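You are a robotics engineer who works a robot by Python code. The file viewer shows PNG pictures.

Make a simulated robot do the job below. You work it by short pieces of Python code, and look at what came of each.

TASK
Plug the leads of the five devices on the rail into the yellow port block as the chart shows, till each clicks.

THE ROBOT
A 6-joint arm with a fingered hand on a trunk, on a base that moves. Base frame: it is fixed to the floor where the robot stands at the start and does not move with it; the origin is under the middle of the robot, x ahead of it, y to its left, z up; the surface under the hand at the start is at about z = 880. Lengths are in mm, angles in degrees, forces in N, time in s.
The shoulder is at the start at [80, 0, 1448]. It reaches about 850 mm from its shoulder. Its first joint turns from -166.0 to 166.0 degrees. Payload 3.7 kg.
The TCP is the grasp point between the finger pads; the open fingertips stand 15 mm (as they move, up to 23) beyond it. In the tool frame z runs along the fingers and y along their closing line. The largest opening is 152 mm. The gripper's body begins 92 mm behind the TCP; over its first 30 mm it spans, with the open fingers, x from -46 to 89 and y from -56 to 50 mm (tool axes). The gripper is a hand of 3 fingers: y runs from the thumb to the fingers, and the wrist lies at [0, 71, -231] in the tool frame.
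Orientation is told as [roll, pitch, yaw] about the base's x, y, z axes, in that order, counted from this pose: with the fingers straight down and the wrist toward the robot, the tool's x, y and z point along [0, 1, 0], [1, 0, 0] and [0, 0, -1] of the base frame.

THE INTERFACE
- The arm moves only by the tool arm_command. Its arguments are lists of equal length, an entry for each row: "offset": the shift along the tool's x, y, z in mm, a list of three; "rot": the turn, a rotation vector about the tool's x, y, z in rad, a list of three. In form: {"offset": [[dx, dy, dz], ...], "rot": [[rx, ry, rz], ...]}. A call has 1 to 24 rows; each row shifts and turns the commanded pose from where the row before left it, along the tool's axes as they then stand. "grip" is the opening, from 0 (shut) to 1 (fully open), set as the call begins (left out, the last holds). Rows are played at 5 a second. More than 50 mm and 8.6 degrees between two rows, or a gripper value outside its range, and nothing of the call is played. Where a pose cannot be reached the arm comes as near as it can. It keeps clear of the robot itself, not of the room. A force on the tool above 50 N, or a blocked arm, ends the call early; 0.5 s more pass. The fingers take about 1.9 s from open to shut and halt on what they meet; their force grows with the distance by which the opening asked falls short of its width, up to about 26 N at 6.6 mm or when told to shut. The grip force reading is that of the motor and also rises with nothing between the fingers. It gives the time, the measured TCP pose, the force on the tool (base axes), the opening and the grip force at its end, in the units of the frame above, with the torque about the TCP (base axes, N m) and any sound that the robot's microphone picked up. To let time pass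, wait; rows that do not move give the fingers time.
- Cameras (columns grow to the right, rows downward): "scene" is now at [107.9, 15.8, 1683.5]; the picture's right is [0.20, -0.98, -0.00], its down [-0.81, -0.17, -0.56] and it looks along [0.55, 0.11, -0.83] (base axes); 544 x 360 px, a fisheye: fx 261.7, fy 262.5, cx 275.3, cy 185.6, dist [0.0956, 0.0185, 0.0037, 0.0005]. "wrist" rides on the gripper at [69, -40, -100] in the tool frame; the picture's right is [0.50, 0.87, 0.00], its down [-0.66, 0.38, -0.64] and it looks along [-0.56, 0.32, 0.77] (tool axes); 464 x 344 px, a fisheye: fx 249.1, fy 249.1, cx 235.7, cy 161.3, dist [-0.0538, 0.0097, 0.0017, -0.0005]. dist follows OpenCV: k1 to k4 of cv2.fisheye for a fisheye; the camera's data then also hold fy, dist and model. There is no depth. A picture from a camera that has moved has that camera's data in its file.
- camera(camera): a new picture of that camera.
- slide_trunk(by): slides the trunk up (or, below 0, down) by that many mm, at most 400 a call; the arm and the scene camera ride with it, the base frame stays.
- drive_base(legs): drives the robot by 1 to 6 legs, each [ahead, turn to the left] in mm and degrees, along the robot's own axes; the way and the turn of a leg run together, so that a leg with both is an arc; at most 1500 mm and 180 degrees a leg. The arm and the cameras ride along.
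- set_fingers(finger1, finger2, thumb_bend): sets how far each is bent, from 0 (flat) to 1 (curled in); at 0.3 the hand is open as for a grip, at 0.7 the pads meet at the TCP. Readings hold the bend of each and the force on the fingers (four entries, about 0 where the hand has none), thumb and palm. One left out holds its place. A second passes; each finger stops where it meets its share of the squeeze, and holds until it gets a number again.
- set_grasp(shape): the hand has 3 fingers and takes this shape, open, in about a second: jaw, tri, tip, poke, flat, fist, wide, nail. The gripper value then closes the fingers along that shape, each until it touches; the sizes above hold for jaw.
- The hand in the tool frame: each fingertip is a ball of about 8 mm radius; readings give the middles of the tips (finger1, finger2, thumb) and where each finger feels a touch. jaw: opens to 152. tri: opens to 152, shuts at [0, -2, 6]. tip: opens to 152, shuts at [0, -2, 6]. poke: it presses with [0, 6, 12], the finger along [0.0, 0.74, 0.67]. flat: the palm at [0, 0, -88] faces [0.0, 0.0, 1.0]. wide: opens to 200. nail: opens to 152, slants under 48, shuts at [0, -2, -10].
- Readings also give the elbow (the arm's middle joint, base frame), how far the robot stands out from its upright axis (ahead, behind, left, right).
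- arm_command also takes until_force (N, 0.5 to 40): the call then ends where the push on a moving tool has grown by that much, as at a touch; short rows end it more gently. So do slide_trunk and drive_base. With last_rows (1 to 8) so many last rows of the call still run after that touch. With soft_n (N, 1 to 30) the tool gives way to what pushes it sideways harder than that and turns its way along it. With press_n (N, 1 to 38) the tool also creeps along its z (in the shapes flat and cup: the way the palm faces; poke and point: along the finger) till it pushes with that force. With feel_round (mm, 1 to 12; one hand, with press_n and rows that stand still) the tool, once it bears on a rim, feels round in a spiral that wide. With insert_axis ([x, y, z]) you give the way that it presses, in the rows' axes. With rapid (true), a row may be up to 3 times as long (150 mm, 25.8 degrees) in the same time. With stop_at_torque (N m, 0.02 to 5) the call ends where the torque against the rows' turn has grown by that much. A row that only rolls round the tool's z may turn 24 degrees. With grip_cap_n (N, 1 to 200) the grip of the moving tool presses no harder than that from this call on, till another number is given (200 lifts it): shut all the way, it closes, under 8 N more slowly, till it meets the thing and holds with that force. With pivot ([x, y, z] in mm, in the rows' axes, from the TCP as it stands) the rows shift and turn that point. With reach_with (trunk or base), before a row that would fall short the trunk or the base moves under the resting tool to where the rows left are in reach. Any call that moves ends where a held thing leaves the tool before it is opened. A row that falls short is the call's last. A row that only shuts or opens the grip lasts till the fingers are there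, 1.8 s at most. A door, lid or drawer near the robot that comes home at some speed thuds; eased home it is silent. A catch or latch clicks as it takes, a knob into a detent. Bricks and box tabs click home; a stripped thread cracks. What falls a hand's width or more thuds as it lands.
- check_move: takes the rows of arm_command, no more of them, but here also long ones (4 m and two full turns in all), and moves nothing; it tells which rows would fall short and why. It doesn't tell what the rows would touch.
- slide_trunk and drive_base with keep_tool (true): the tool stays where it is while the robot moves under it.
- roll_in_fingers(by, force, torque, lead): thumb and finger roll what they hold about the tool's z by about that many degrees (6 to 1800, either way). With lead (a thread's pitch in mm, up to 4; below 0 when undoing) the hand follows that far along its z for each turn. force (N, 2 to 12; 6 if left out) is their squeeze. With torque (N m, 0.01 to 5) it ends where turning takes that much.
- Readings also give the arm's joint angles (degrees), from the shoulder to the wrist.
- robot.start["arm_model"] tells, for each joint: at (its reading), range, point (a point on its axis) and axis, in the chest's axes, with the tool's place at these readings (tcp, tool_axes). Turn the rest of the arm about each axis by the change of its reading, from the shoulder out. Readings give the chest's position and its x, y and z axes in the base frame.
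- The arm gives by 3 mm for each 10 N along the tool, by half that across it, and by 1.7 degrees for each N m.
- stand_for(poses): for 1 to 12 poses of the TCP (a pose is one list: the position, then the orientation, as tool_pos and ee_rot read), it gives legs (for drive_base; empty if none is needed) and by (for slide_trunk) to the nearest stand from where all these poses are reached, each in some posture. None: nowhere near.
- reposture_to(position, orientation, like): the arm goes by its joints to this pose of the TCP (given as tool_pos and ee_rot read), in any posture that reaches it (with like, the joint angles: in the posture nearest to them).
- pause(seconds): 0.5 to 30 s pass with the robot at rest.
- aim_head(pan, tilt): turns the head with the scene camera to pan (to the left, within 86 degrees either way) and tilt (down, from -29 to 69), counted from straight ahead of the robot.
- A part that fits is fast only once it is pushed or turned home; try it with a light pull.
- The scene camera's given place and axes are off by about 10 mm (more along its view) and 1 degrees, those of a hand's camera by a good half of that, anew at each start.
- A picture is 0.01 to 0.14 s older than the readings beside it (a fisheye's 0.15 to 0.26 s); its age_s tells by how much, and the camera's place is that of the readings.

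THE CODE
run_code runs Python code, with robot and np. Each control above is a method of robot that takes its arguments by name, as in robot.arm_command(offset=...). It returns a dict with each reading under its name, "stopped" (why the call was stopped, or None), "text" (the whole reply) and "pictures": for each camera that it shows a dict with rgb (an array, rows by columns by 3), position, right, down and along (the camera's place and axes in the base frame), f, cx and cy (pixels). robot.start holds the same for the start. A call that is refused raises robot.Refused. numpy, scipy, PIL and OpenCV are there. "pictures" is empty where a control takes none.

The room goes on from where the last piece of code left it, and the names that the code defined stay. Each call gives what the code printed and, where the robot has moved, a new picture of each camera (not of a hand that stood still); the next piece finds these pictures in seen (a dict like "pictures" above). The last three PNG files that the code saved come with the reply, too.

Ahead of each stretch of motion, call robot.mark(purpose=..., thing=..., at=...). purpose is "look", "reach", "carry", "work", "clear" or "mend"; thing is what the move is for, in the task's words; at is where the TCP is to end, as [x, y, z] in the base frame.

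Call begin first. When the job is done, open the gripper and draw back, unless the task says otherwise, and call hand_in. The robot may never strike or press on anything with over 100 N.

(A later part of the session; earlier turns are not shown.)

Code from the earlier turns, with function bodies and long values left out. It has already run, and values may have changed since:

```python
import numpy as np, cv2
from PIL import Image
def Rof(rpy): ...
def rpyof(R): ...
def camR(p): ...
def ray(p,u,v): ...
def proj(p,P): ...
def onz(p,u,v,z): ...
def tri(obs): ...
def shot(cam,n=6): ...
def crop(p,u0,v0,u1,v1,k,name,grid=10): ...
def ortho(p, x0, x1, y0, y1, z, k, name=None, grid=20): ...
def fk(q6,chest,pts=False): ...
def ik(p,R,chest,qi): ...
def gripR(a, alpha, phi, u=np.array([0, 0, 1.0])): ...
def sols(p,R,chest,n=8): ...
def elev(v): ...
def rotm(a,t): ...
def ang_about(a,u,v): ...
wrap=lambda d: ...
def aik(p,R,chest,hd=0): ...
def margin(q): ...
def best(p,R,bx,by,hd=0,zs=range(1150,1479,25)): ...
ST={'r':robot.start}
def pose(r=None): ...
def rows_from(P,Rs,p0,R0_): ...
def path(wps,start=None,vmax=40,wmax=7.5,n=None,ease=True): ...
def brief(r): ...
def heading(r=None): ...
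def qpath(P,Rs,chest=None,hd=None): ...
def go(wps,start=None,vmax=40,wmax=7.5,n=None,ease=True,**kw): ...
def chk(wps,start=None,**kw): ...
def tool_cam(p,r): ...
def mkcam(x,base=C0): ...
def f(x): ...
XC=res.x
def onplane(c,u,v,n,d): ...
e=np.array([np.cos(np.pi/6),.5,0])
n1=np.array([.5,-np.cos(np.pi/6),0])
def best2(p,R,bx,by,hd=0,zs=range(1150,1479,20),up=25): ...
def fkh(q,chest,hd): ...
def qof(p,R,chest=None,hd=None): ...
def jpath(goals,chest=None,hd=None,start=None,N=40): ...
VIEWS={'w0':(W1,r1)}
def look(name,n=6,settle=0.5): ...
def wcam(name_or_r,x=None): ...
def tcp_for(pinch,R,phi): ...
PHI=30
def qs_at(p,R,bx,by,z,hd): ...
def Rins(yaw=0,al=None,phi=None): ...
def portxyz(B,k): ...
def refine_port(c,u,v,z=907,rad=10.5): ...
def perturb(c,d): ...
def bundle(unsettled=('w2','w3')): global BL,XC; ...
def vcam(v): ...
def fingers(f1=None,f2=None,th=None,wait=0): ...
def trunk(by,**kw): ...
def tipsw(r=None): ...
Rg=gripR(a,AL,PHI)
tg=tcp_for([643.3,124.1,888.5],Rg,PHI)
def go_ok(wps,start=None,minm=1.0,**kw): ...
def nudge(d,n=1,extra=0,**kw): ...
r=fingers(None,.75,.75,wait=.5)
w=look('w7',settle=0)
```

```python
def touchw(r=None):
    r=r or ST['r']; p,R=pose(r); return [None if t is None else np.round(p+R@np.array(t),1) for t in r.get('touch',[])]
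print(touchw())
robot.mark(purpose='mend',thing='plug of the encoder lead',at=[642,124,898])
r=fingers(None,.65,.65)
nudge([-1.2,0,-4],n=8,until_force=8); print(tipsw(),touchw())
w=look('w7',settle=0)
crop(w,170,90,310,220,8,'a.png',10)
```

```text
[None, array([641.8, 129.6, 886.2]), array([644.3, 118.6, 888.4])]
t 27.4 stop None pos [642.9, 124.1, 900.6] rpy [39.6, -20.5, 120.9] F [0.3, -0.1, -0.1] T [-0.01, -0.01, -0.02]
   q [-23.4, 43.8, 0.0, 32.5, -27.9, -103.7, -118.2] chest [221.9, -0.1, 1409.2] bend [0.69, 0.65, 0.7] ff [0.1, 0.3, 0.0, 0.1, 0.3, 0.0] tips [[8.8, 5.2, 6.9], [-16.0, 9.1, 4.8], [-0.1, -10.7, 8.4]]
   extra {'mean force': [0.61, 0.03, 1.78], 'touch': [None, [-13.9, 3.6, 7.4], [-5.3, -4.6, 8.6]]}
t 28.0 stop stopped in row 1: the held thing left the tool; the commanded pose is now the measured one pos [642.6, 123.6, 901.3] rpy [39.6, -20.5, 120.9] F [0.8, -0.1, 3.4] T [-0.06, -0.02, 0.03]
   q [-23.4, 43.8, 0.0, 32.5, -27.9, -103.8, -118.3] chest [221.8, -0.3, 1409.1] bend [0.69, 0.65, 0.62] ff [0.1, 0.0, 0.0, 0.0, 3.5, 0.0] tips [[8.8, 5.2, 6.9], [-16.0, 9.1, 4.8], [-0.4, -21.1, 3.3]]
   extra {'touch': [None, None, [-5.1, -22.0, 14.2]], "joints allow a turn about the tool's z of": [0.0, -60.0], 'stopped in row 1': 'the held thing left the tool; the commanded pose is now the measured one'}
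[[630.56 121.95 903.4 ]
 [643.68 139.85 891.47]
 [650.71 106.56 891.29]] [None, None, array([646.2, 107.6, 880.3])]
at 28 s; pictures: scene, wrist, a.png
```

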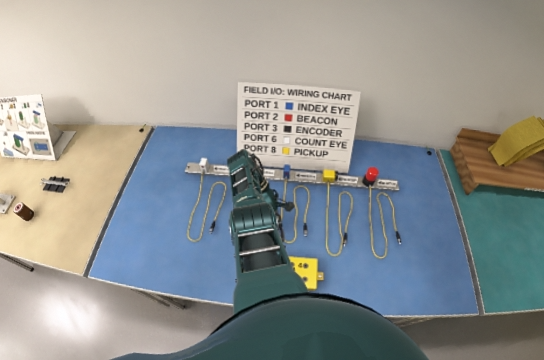

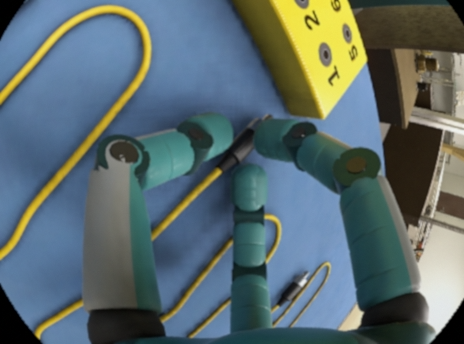

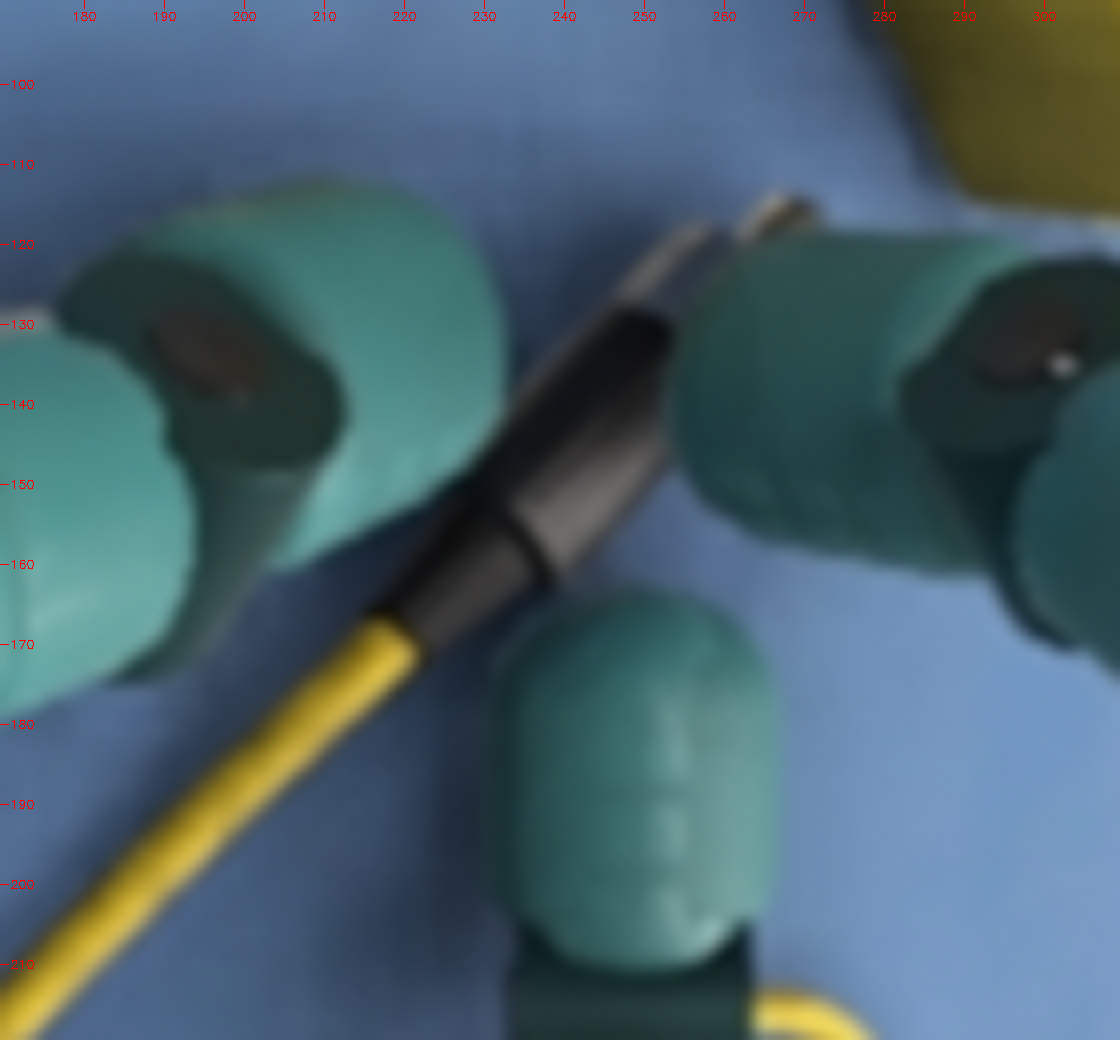

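```python
r=nudge([-1.2,0.5,-3.5],n=7,until_force=7); print(tipsw(),touchw())
w=look('w7',settle=0)
crop(w,170,90,310,220,8,'a.png',10)
```

```text
t 29.9 stop stopped in row 7: the force on the tool changed by as much as was asked; the commanded pose now lies on the row's line, as far along as the tool got pos [642.4, 123.8, 900.8] rpy [39.7, -20.5, 120.8] F [-1.3, -0.8, 0.3] T [-0.02, 0.0, 0.0]
   q [-23.4, 43.8, 0.0, 32.6, -27.9, -103.8, -118.3] chest [221.9, 0.1, 1409.0] bend [0.69, 0.65, 0.67] ff [0.0, 0.0, 0.1, 0.1, 0.0, 0.0] tips [[8.8, 5.2, 6.9], [-16.0, 9.1, 4.8], [-0.5, -14.2, 5.7]]
   extra {"joints allow a turn about the tool's z of": [0.0, -60.0], 'stopped in row 7': "the force on the tool changed by as much as was asked; the commanded pose now lies on the row's line, as far along as the tool got"}
[[630.36 122.17 902.91]
 [643.48 140.04 890.95]
 [645.57 112.12 891.42]] []
at 30 s; pictures: scene, wrist, a.png
```

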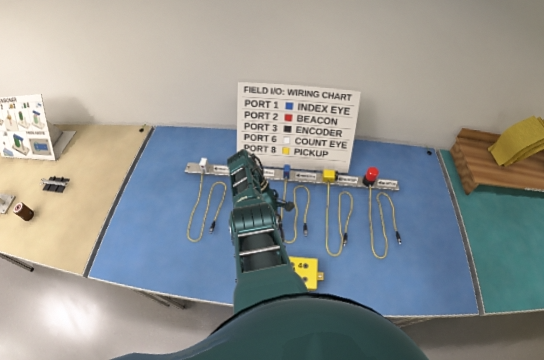

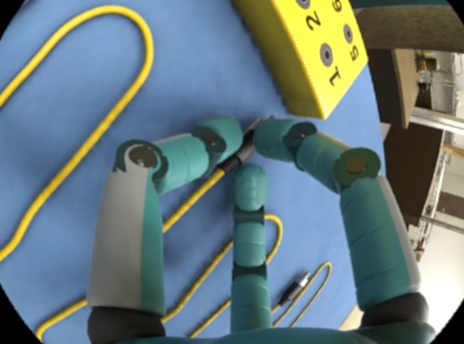

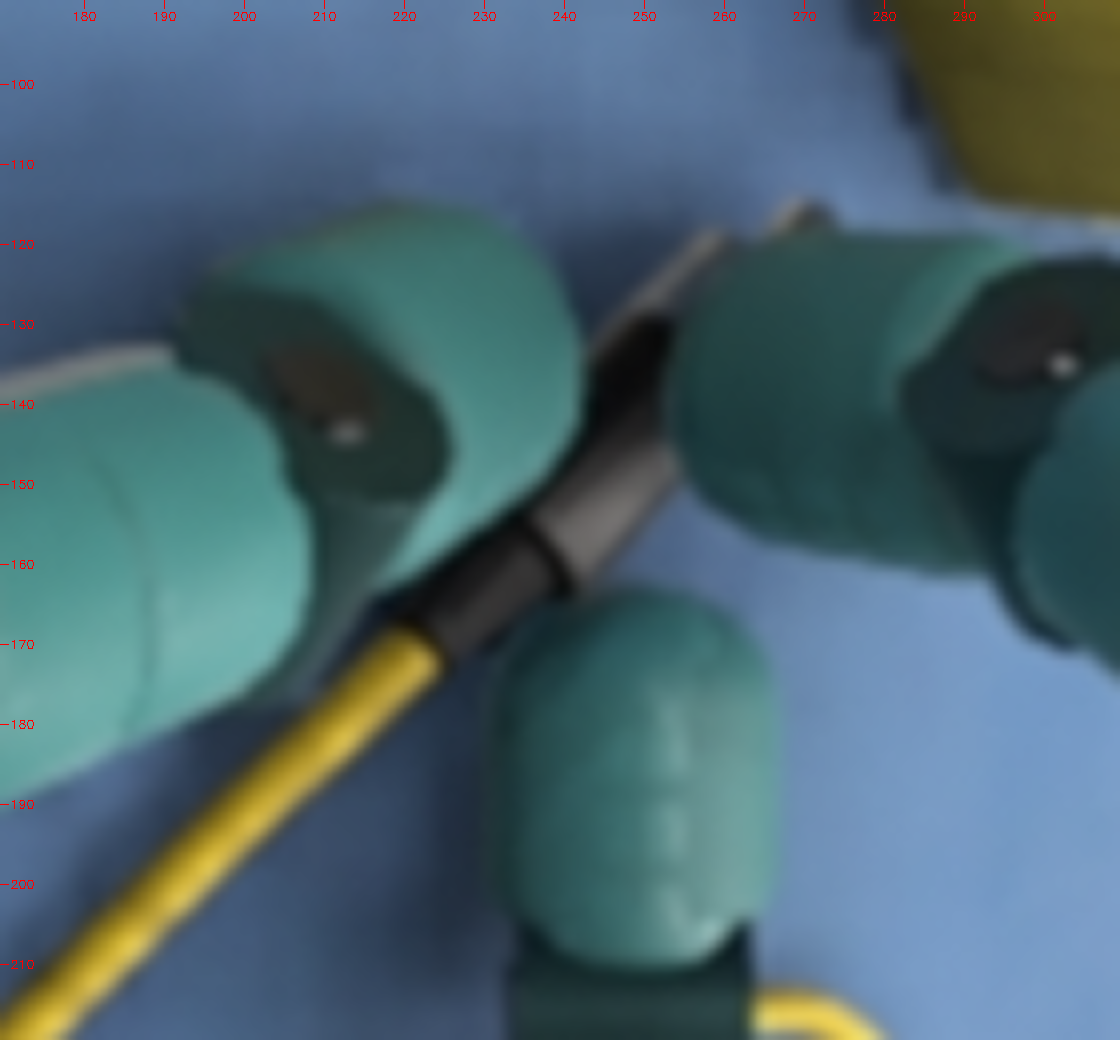

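```python
r=nudge([-.8,0,-2.5],n=2,extra=2); print(tipsw(),touchw())
w=look('w7',settle=0)
crop(w,170,90,310,220,8,'a.png',10)
```

```text
t 30.7 stop None pos [643.8, 124.2, 899.3] rpy [39.5, -20.5, 120.8] F [1.0, 0.2, 5.0] T [0.01, -0.02, 0.0]
   q [-23.3, 43.9, 0.0, 32.1, -27.8, -103.4, -118.1] chest [221.8, -0.7, 1409.1] bend [0.69, 0.65, 0.67] ff [0.1, 2.1, 0.0, 0.0, 3.1, 0.1] tips [[8.8, 5.2, 6.9], [-14.3, 8.2, 6.6], [-0.1, -13.6, 6.0]]
   extra {'mean force': [0.54, 0.52, 5.25], 'touch': [None, [-16.5, 3.6, 14.7], [-5.1, -15.7, 15.3]], "joints allow a turn about the tool's z of": [0.0, -60.0]}
[[631.75 122.58 901.38]
 [643.19 138.57 888.88]
 [646.27 112.76 890.14]] [None, array([641.1, 135.4, 880.1]), array([643.7, 113.1, 879.7])]
at 31 s; pictures: scene, wrist, a.png
```

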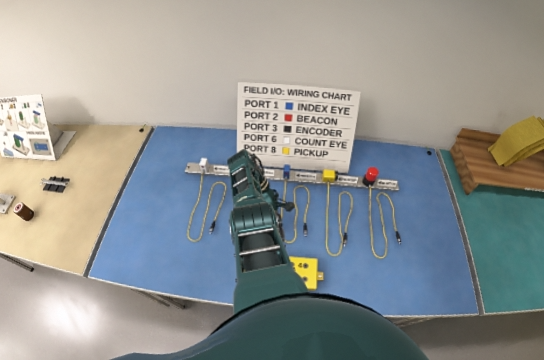

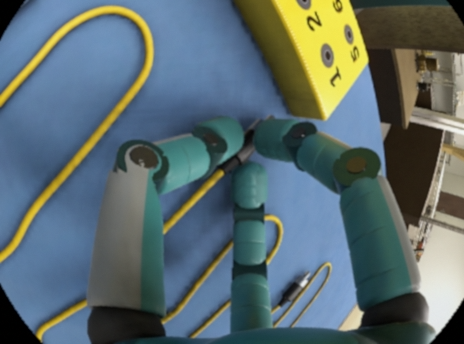

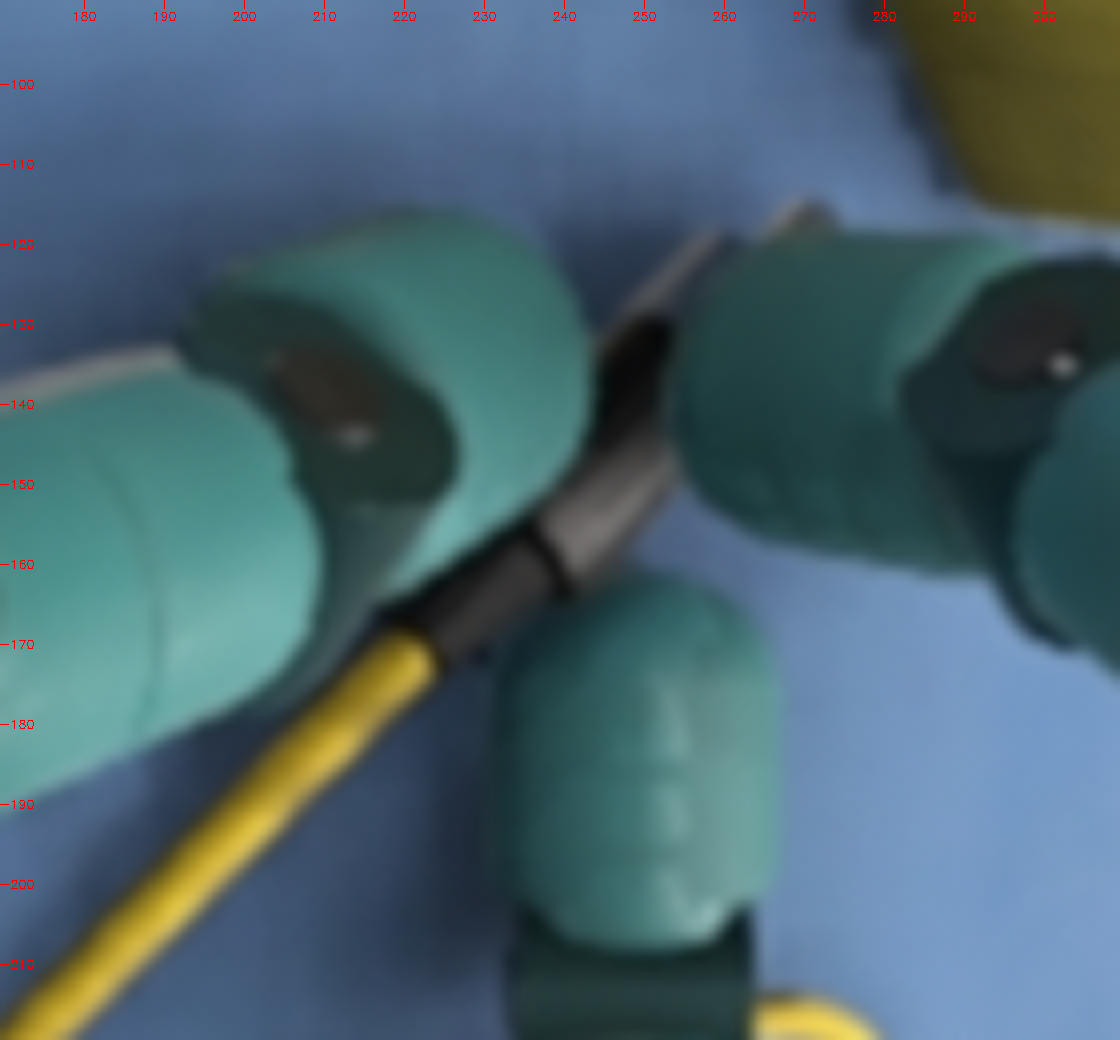

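```python
c=wcam('w7')
im=ortho(c,600,680,90,150,886,13,None,5)
for t in tipsw(): cv2.circle(im,(int((150-t[1])*13),int((680-t[0])*13)),int(8*13),(255,0,0),1)
Image.fromarray(im).save('a.png')
print(onz(c,222,171,886),onz(c,271,115.5,886))
```

```text
[656.64 128.36 886.  ] [611.15 121.48 886.  ]
at 31 s; pictures: a.png
```

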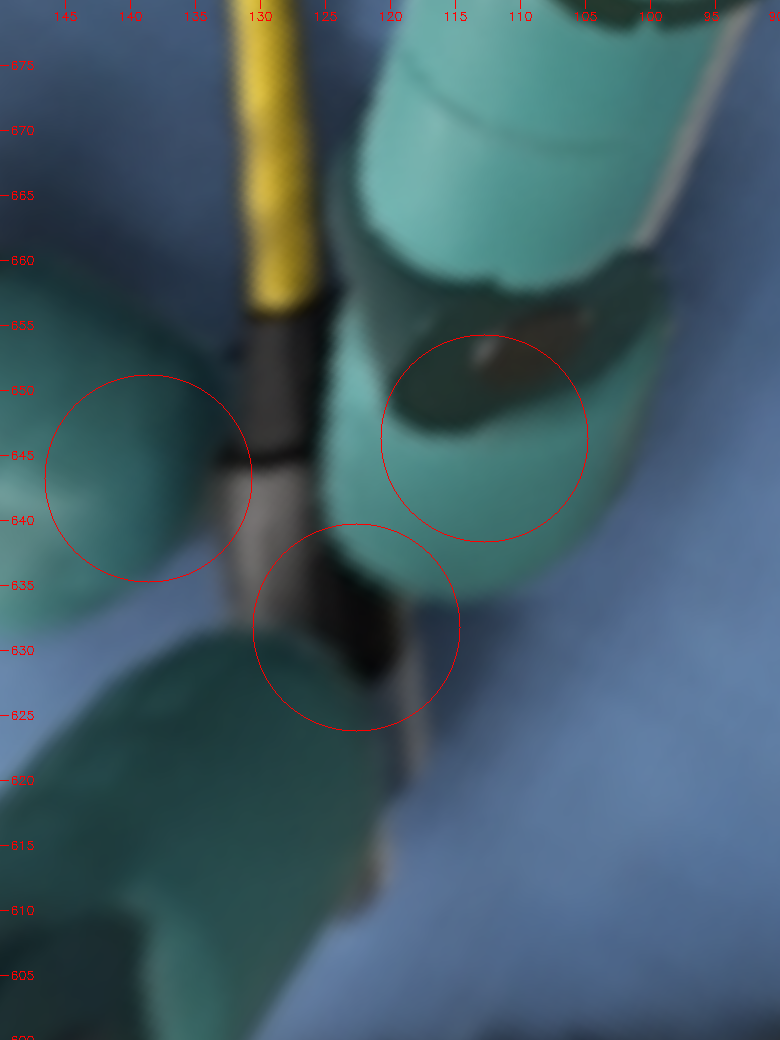

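```python
r=fingers(None,.8,.8,wait=.8); print(tipsw(),touchw()); print(r['opening'],r['finger_force'])
w=look('w8',settle=0)
crop(w,170,90,310,220,8,'a.png',10)
```

```text
t 32.4 stop None pos [643.2, 123.3, 898.6] rpy [39.6, -20.6, 120.8] F [0.1, -0.6, 2.3] T [0.01, 0.02, 0.0]
   q [-23.3, 43.8, 0.0, 32.0, -27.8, -103.3, -118.1] chest [222.0, -0.8, 1409.1] bend [0.68, 0.66, 0.69] ff [0.0, 11.9, 0.0, 0.1, 11.7, 0.0] tips [[8.8, 5.2, 6.9], [-13.5, 8.3, 4.9], [-1.0, -7.1, 6.0]]
   extra {'mean force': [0.32, -0.87, 2.83], 'touch': [None, [-11.3, 2.9, 8.4], [-4.2, -4.4, 6.6]]}
[[631.16 121.67 900.7 ]
 [643.24 137.44 889.93]
 [643.03 117.62 891.18]] [None, array([642.2, 131.5, 886.8]), array([643.1, 121.6, 889.8])]
0.7 11.8
at 32 s; pictures: scene, wrist, a.png
```

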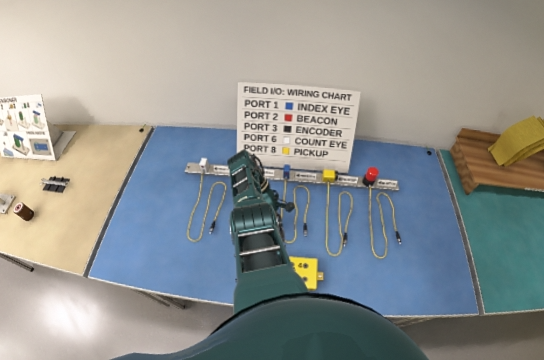

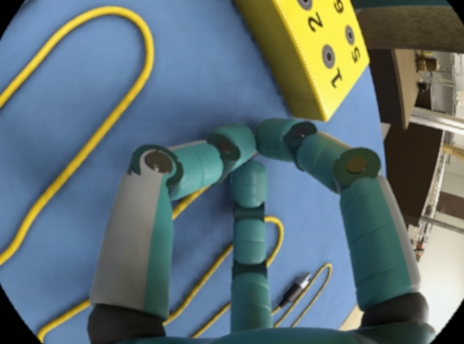

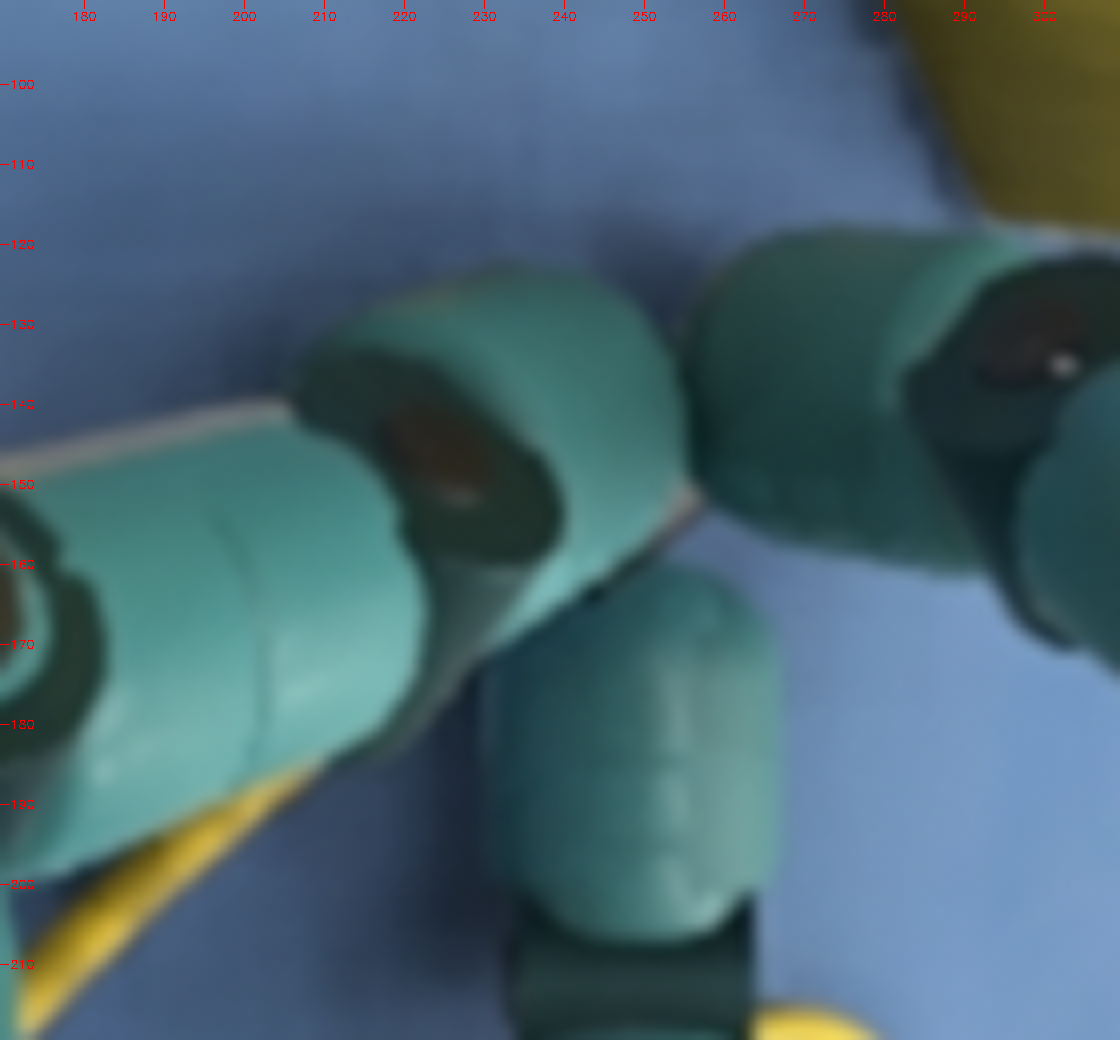

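```python
robot.mark(purpose='carry',thing='plug of the encoder lead',at=[577,19,936])
r=trunk(62); print(tipsw(),touchw()); print(r['opening'],r['finger_force'])
w=look('w9',settle=0.5); brief(ST['r'])
crop(w,170,90,310,220,8,'a.png',10)
S=shot('scene'); crop(S,220,170,330,280,9,'b.png')
```

```text
t 33.6 stop the held thing left the tool; the commanded pose is now the measured one pos [642.8, 125.0, 938.3] rpy [39.6, -20.6, 120.8] F [0.5, 0.6, 0.2] T [0.0, 0.04, 0.03]
   q [-23.4, 42.7, 0.0, 35.6, -28.1, -105.5, -119.2] chest [223.5, 2.0, 1443.0] bend [0.68, 0.71, 0.71] ff [0.0, 0.0, 0.0, 0.0, 0.1, 0.0] tips [[9.8, 6.1, 6.8], [-8.1, 5.4, 2.8], [1.0, -4.0, 2.7]]
[[629.85 123.51 941.39]
 [642.72 133.84 933.35]
 [642.32 120.94 935.54]] []
0.2 0.1
t 34.1 stop None pos [642.0, 124.6, 939.0] rpy [39.6, -20.6, 120.8] F [1.1, 0.2, -0.1] T [-0.01, -0.02, -0.01]
   q [-23.4, 42.8, 0.0, 35.2, -28.0, -105.3, -119.1] chest [222.4, 1.3, 1445.2] bend [0.68, 0.71, 0.71] ff [0.1, 0.0, 0.0, 0.0, 0.0, 0.0] tips [[9.8, 6.1, 6.8], [-8.1, 5.4, 2.8], [1.0, -4.0, 2.7]]
   extra {'mean force': [0.16, 0.14, 0.01]}
at 34 s; pictures: scene, wrist, a.png, b.png
```

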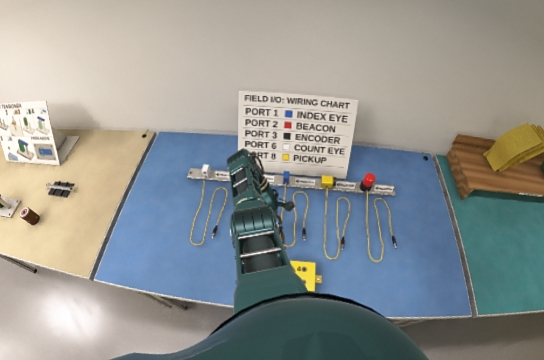

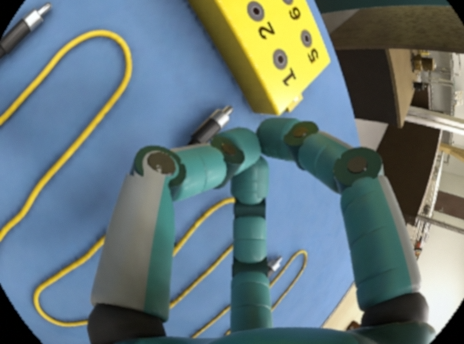

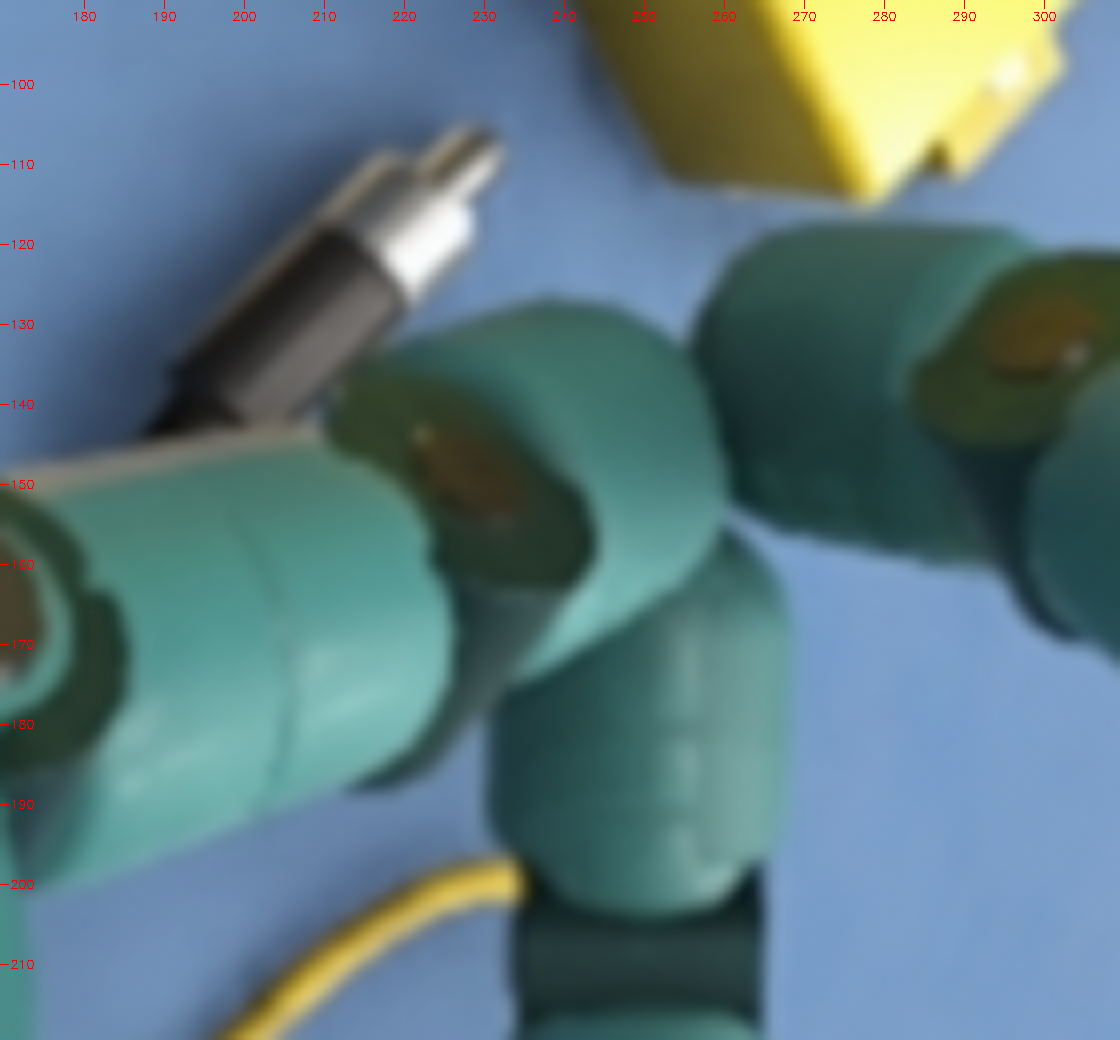

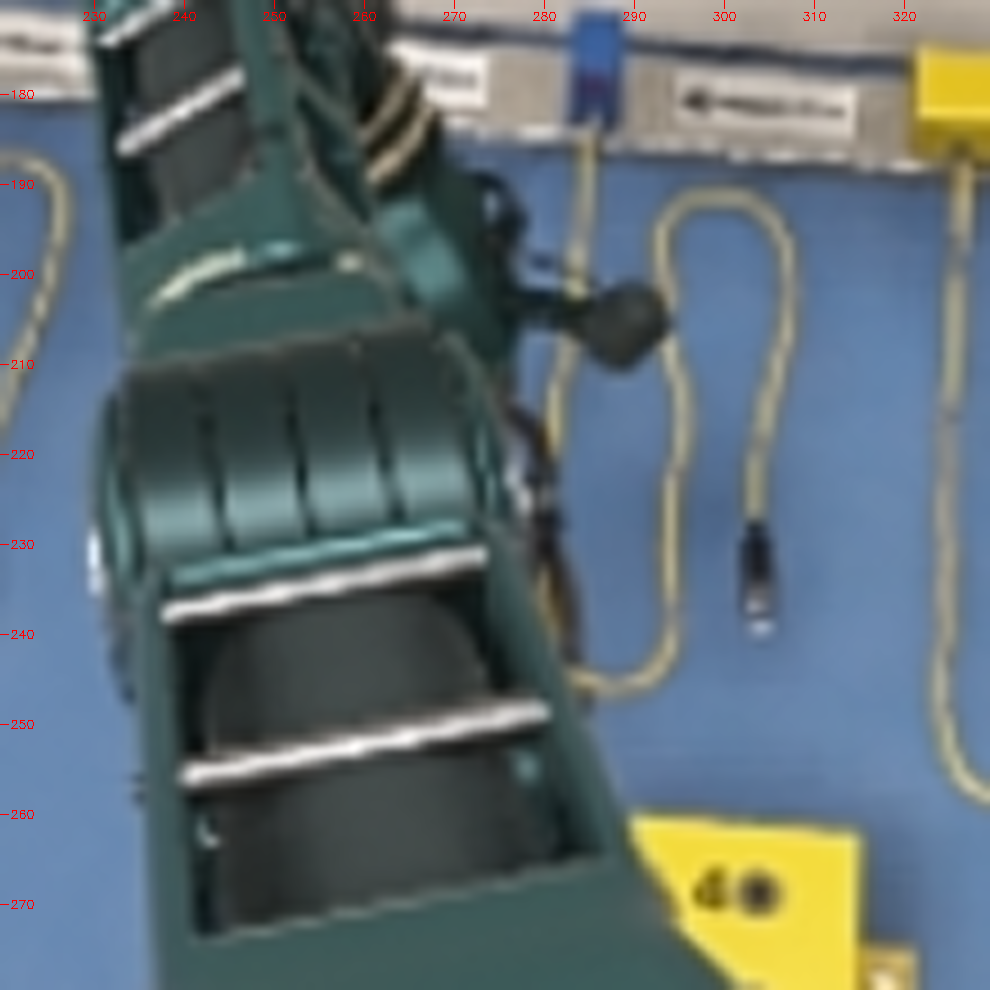

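```python
robot.mark(purpose='mend',thing='plug of the encoder lead',at=[642,126,895])
trunk(25)
r=robot.set_grasp(shape='nail'); ST['r']=r; brief(r); print(r['opening'])
def grip(g,n=1,**kw):
    r=robot.arm_command(offset=[[0,0,0]]*n,rot=[[0,0,0]]*n,grip=g,**kw); ST['r']=r; brief(r); print('opening',r['opening'],'force',r['finger_force']); return r
grip(22/152,n=4)
w=look('n1',settle=0.5); brief(ST['r'])
crop(w,0,0,464,344,3,'a.png',20)
```

```text
t 35.2 stop None pos [642.4, 123.8, 964.0] rpy [39.6, -20.6, 120.8] F [0.2, 0.1, -0.6] T [-0.02, 0.02, 0.0]
   q [-23.4, 42.9, 0.0, 35.3, -28.0, -105.4, -119.1] chest [223.0, -0.5, 1467.5] bend [0.68, 0.71, 0.71] ff [0.0, 0.1, 0.0, 0.1, 0.0, 0.0] tips [[9.8, 6.1, 6.8], [-8.1, 5.4, 2.8], [1.0, -4.0, 2.7]]
t 36.1 stop None pos [642.5, 123.8, 964.2] rpy [39.6, -20.6, 120.8] F [0.0, -0.1, -1.2] T [-0.02, 0.02, 0.07]
   q [-23.4, 42.9, 0.0, 35.3, -28.0, -105.4, -119.2] chest [223.0, -0.5, 1467.5] bend [0.31, 0.31, 0.33] ff [0.1, 0.1, 0.0, 0.0, 0.0, 0.0] tips [[72.1, 40.2, 6.6], [-71.1, 40.7, 7.1], [-0.4, -82.2, 7.1]]
140.8
t 39.1 stop None pos [642.5, 123.8, 964.2] rpy [39.6, -20.6, 120.8] F [-0.7, 0.2, -0.4] T [-0.02, 0.0, -0.02]
   q [-23.4, 42.9, 0.0, 35.3, -28.0, -105.4, -119.2] chest [222.9, -0.6, 1467.5] bend [0.7, 0.71, 0.56] ff [0.0, 0.0, 0.0, 0.0, 0.0, 0.0] tips [[16.7, 11.0, -9.6], [-16.2, 8.5, -10.2], [-0.1, -20.5, -10.5]]
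   extra {'mean force': [-0.02, 0.05, 0.01], "joints allow a turn about the tool's z of": [10.0, -60.0]}
opening 22.2 force 0.0
t 39.6 stop None pos [642.5, 123.8, 964.2] rpy [39.6, -20.6, 120.8] F [0.4, 0.1, -0.1] T [-0.01, 0.01, 0.02]
   q [-23.4, 42.9, 0.0, 35.3, -28.0, -105.4, -119.2] chest [222.9, -0.6, 1467.5] bend [0.7, 0.71, 0.56] ff [0.0, 0.0, 0.0, 0.0, 0.1, 0.0] tips [[16.7, 11.0, -9.6], [-16.2, 8.5, -10.2], [-0.1, -18.6, -9.5]]
   extra {'mean force': [0.37, -0.04, -0.34]}
at 40 s; pictures: scene, wrist, a.png
```

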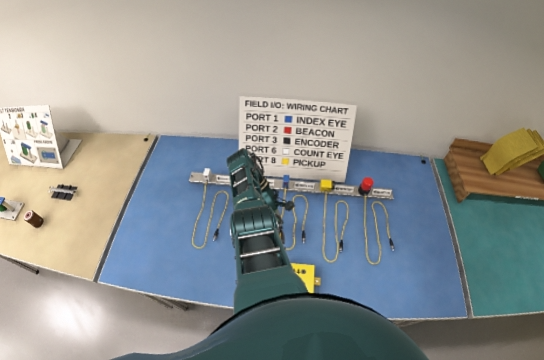

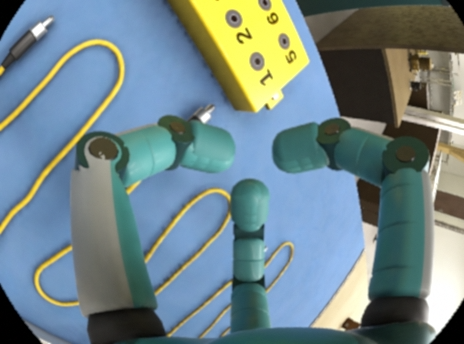

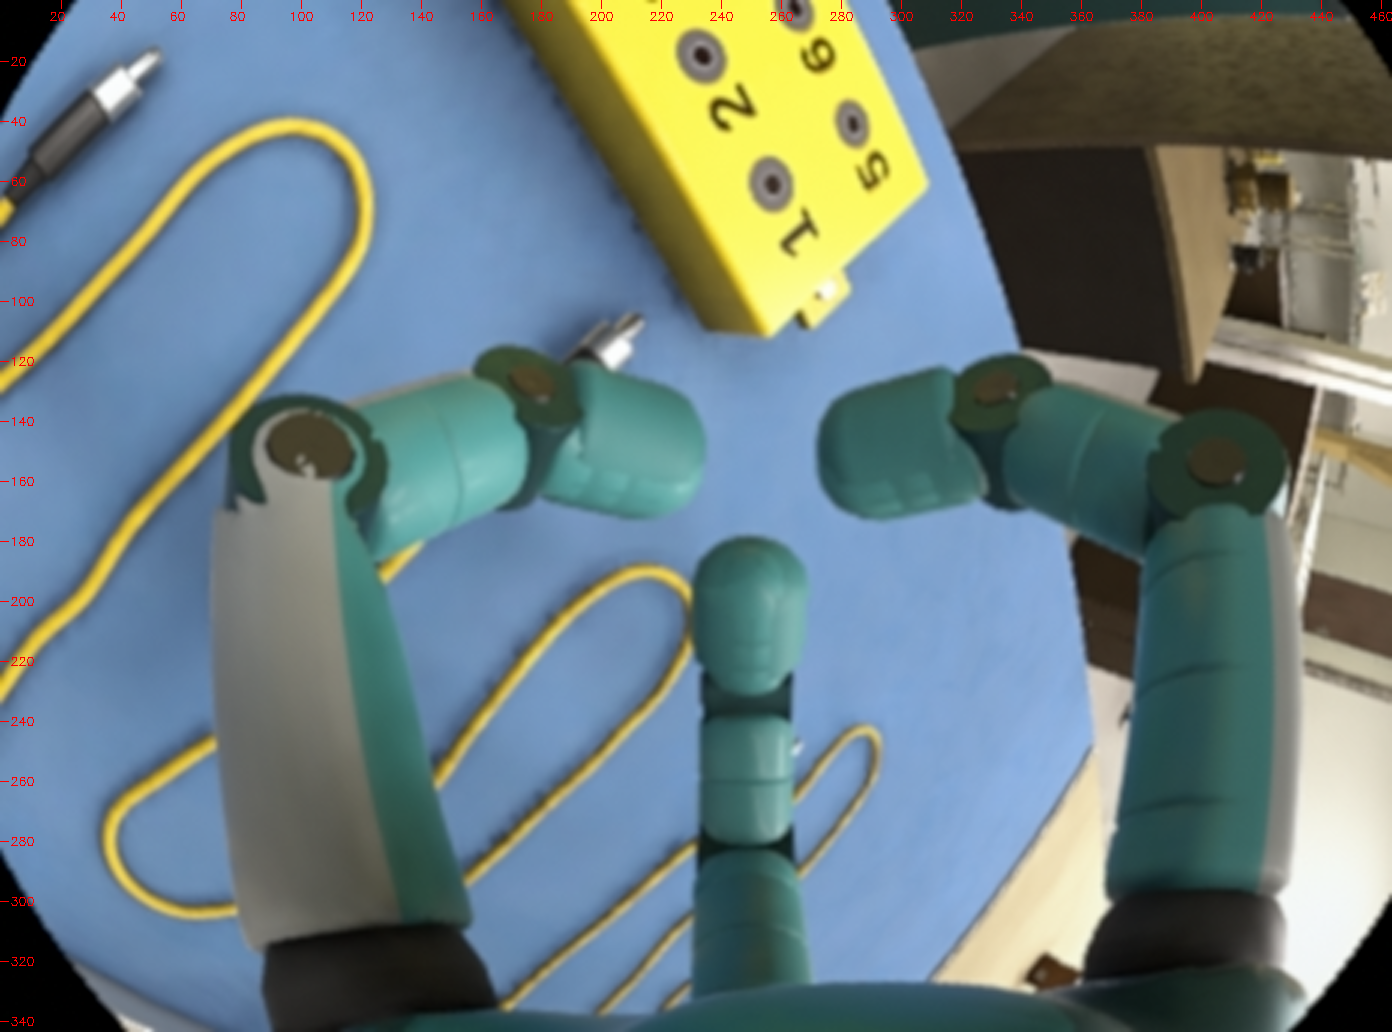

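```python
Cc=mkcam(XC)
for nm,uv,wd in [('dist',(331.3,127.5),8.5),('mid',(405,153),10)]:
    X=onplane(Cc,*uv,n1,wd); print('f1',nm,X@e,X[2])
for nm,uv,wd in [('dist',(177,127),8.5),('mid',(103,147.5),10)]:
    X=onplane(Cc,*uv,[1,0,0],wd); print('th',nm,-X[1],X[2])
print('jaw again')
for nm,uv,wd in [('open dist',(407,97.5),8.5),('open mid',(430,153.5),10),('shut dist',(303.5,131),8.5),('shut mid',(361,163),10)]:
    X=onplane(Cc,*uv,n1,wd); print('f1',nm,X@e,X[2])
im=crop(w,150,100,350,250,6,None,10)
for tp in ST['r']['fingertips']:
    u,v=proj(Cc,tp); rad=8*249/np.linalg.norm(np.array(tp)-Cc['position']); cv2.circle(im,(int((u-150+.5)*6),int((v-100+.5)*6)),int(rad*6),(255,0,0),1)
Image.fromarray(im).save('a.png')
```

```text
f1 dist 41.197412354231005 -16.692223955681044
f1 mid 59.950711652350506 -47.30647111903826
th dist 40.820752955448086 -17.991007539399305
th mid 60.66821793968953 -46.702130828900565
jaw again
f1 open dist 79.30467931010688 -18.881146676136268
f1 open mid 67.75329063620693 -52.32668929267021
f1 shut dist 29.576972740522514 -11.028415548417115
f1 shut mid 44.291009503941964 -43.05309193575121
at 40 s; pictures: a.png
```

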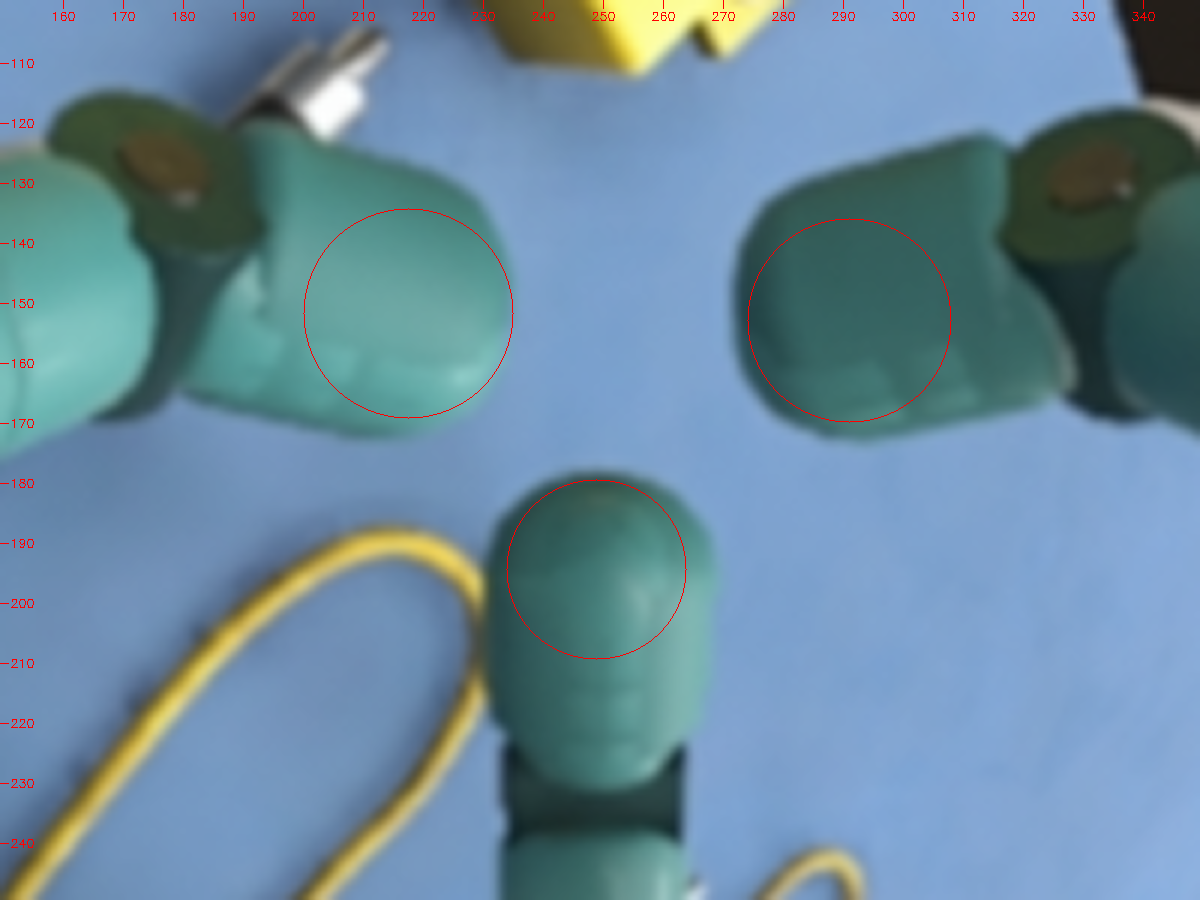

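```python
r=fingers(.675,.635,.635,wait=.5)
w=look('w10',settle=0)
im=ortho(wcam('w9'),600,680,90,150,886,10,None,5); im2=ortho(wcam('w10'),600,680,90,150,886,10,None,5)
Image.fromarray(np.hstack([im,im2])).save('a.png')
```

```text
t 41.4 stop None pos [642.5, 123.8, 964.2] rpy [39.6, -20.6, 120.8] F [0.1, -0.9, 0.5] T [0.0, 0.04, 0.02]
   q [-23.4, 42.9, 0.0, 35.3, -28.0, -105.4, -119.2] chest [222.9, -0.6, 1467.5] bend [0.68, 0.63, 0.63] ff [0.0, 0.1, 0.0, 0.0, 0.0, 0.1] tips [[11.4, 6.3, 5.4], [-18.0, 11.2, 5.8], [0.4, -19.1, 4.0]]
   extra {'mean force': [0.03, 0.1, 0.07]}
at 41 s; pictures: scene, wrist, a.png
```

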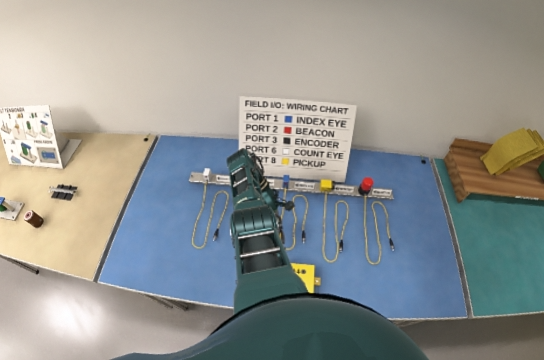

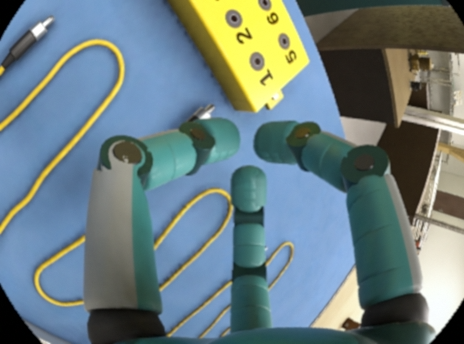

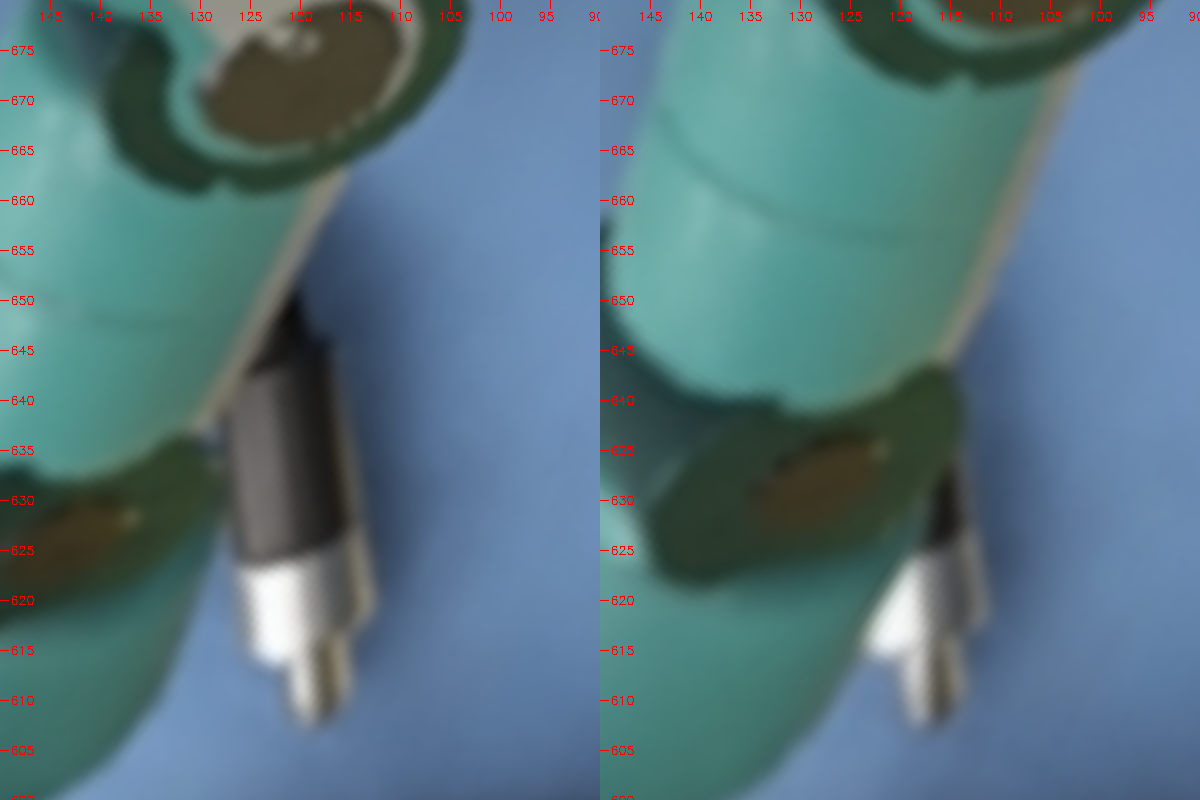

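```python
robot.mark(purpose='mend',thing='plug of the encoder lead',at=[635,121,900])
trunk(-52)
tg=tcp_for([636.3,120.8,889.5],Rg,PHI); print(tg)
r=go_ok([(tg+[0,0,6],Rg)],n=3,ease=False)
w=look('w11',settle=0.5); brief(ST['r'])
def showgrip(v,ctr,name='a.png',z=886):
    c=wcam(v); x0,x1,y0,y1=ctr[0]-42,ctr[0]+38,ctr[1]-30,ctr[1]+30
    im=ortho(c,x0,x1,y0,y1,z,10,None,5)
    for t in tipsw(VIEWS[v][1]): cv2.circle(im,(int((y1-t[1])*10),int((x1-t[0])*10)),80,(255,0,0),1)
    im2=crop(VIEWS[v][0],190,90,310,190,8,None,10)
    Image.fromarray(np.hstack([im[:800,:600],im2])).save(name)
showgrip('w11',[640,120]); print(tipsw())
```

```text
t 42.6 stop None pos [642.3, 123.1, 913.0] rpy [39.7, -20.5, 120.8] F [0.1, 0.4, 0.9] T [0.0, -0.04, 0.02]
   q [-23.4, 43.1, 0.0, 34.6, -28.0, -105.0, -118.9] chest [222.9, -0.0, 1417.6] bend [0.67, 0.63, 0.63] ff [0.0, 0.0, 0.0, 0.1, 0.0, 0.0] tips [[11.7, 7.4, 6.3], [-18.0, 11.2, 5.8], [0.4, -20.4, 5.7]]
[635.43 120.68 899.39]
t 43.5 stop None pos [636.7, 122.7, 903.8] rpy [39.6, -20.6, 120.8] F [0.9, 0.3, 1.1] T [0.0, -0.01, 0.05]
   q [-23.5, 41.1, 0.0, 37.0, -28.0, -105.3, -119.0] chest [223.3, -0.0, 1417.5] bend [0.67, 0.63, 0.63] ff [0.1, 0.0, 0.0, 0.0, 0.1, 0.0] tips [[11.7, 7.4, 6.3], [-18.0, 11.2, 5.8], [0.4, -20.4, 5.7]]
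   extra {"joints allow a turn about the tool's z of": [10.0, -60.0]}
t 44.1 stop None pos [636.5, 122.5, 903.8] rpy [39.6, -20.6, 120.8] F [0.5, -0.2, -1.1] T [0.04, -0.02, 0.0]
   q [-23.4, 41.1, 0.0, 37.0, -28.0, -105.4, -119.0] chest [223.3, -0.0, 1417.5] bend [0.67, 0.63, 0.63] ff [0.0, 0.0, 0.0, 0.1, 0.0, 0.0] tips [[11.7, 7.4, 6.3], [-18.0, 11.2, 5.8], [0.4, -20.4, 5.7]]
   extra {'mean force': [0.04, -0.36, 0.25]}
[[622.23 120.99 908.84]
 [637.   141.53 892.82]
 [642.15 105.33 892.75]]
at 44 s; pictures: scene, wrist, a.png
```

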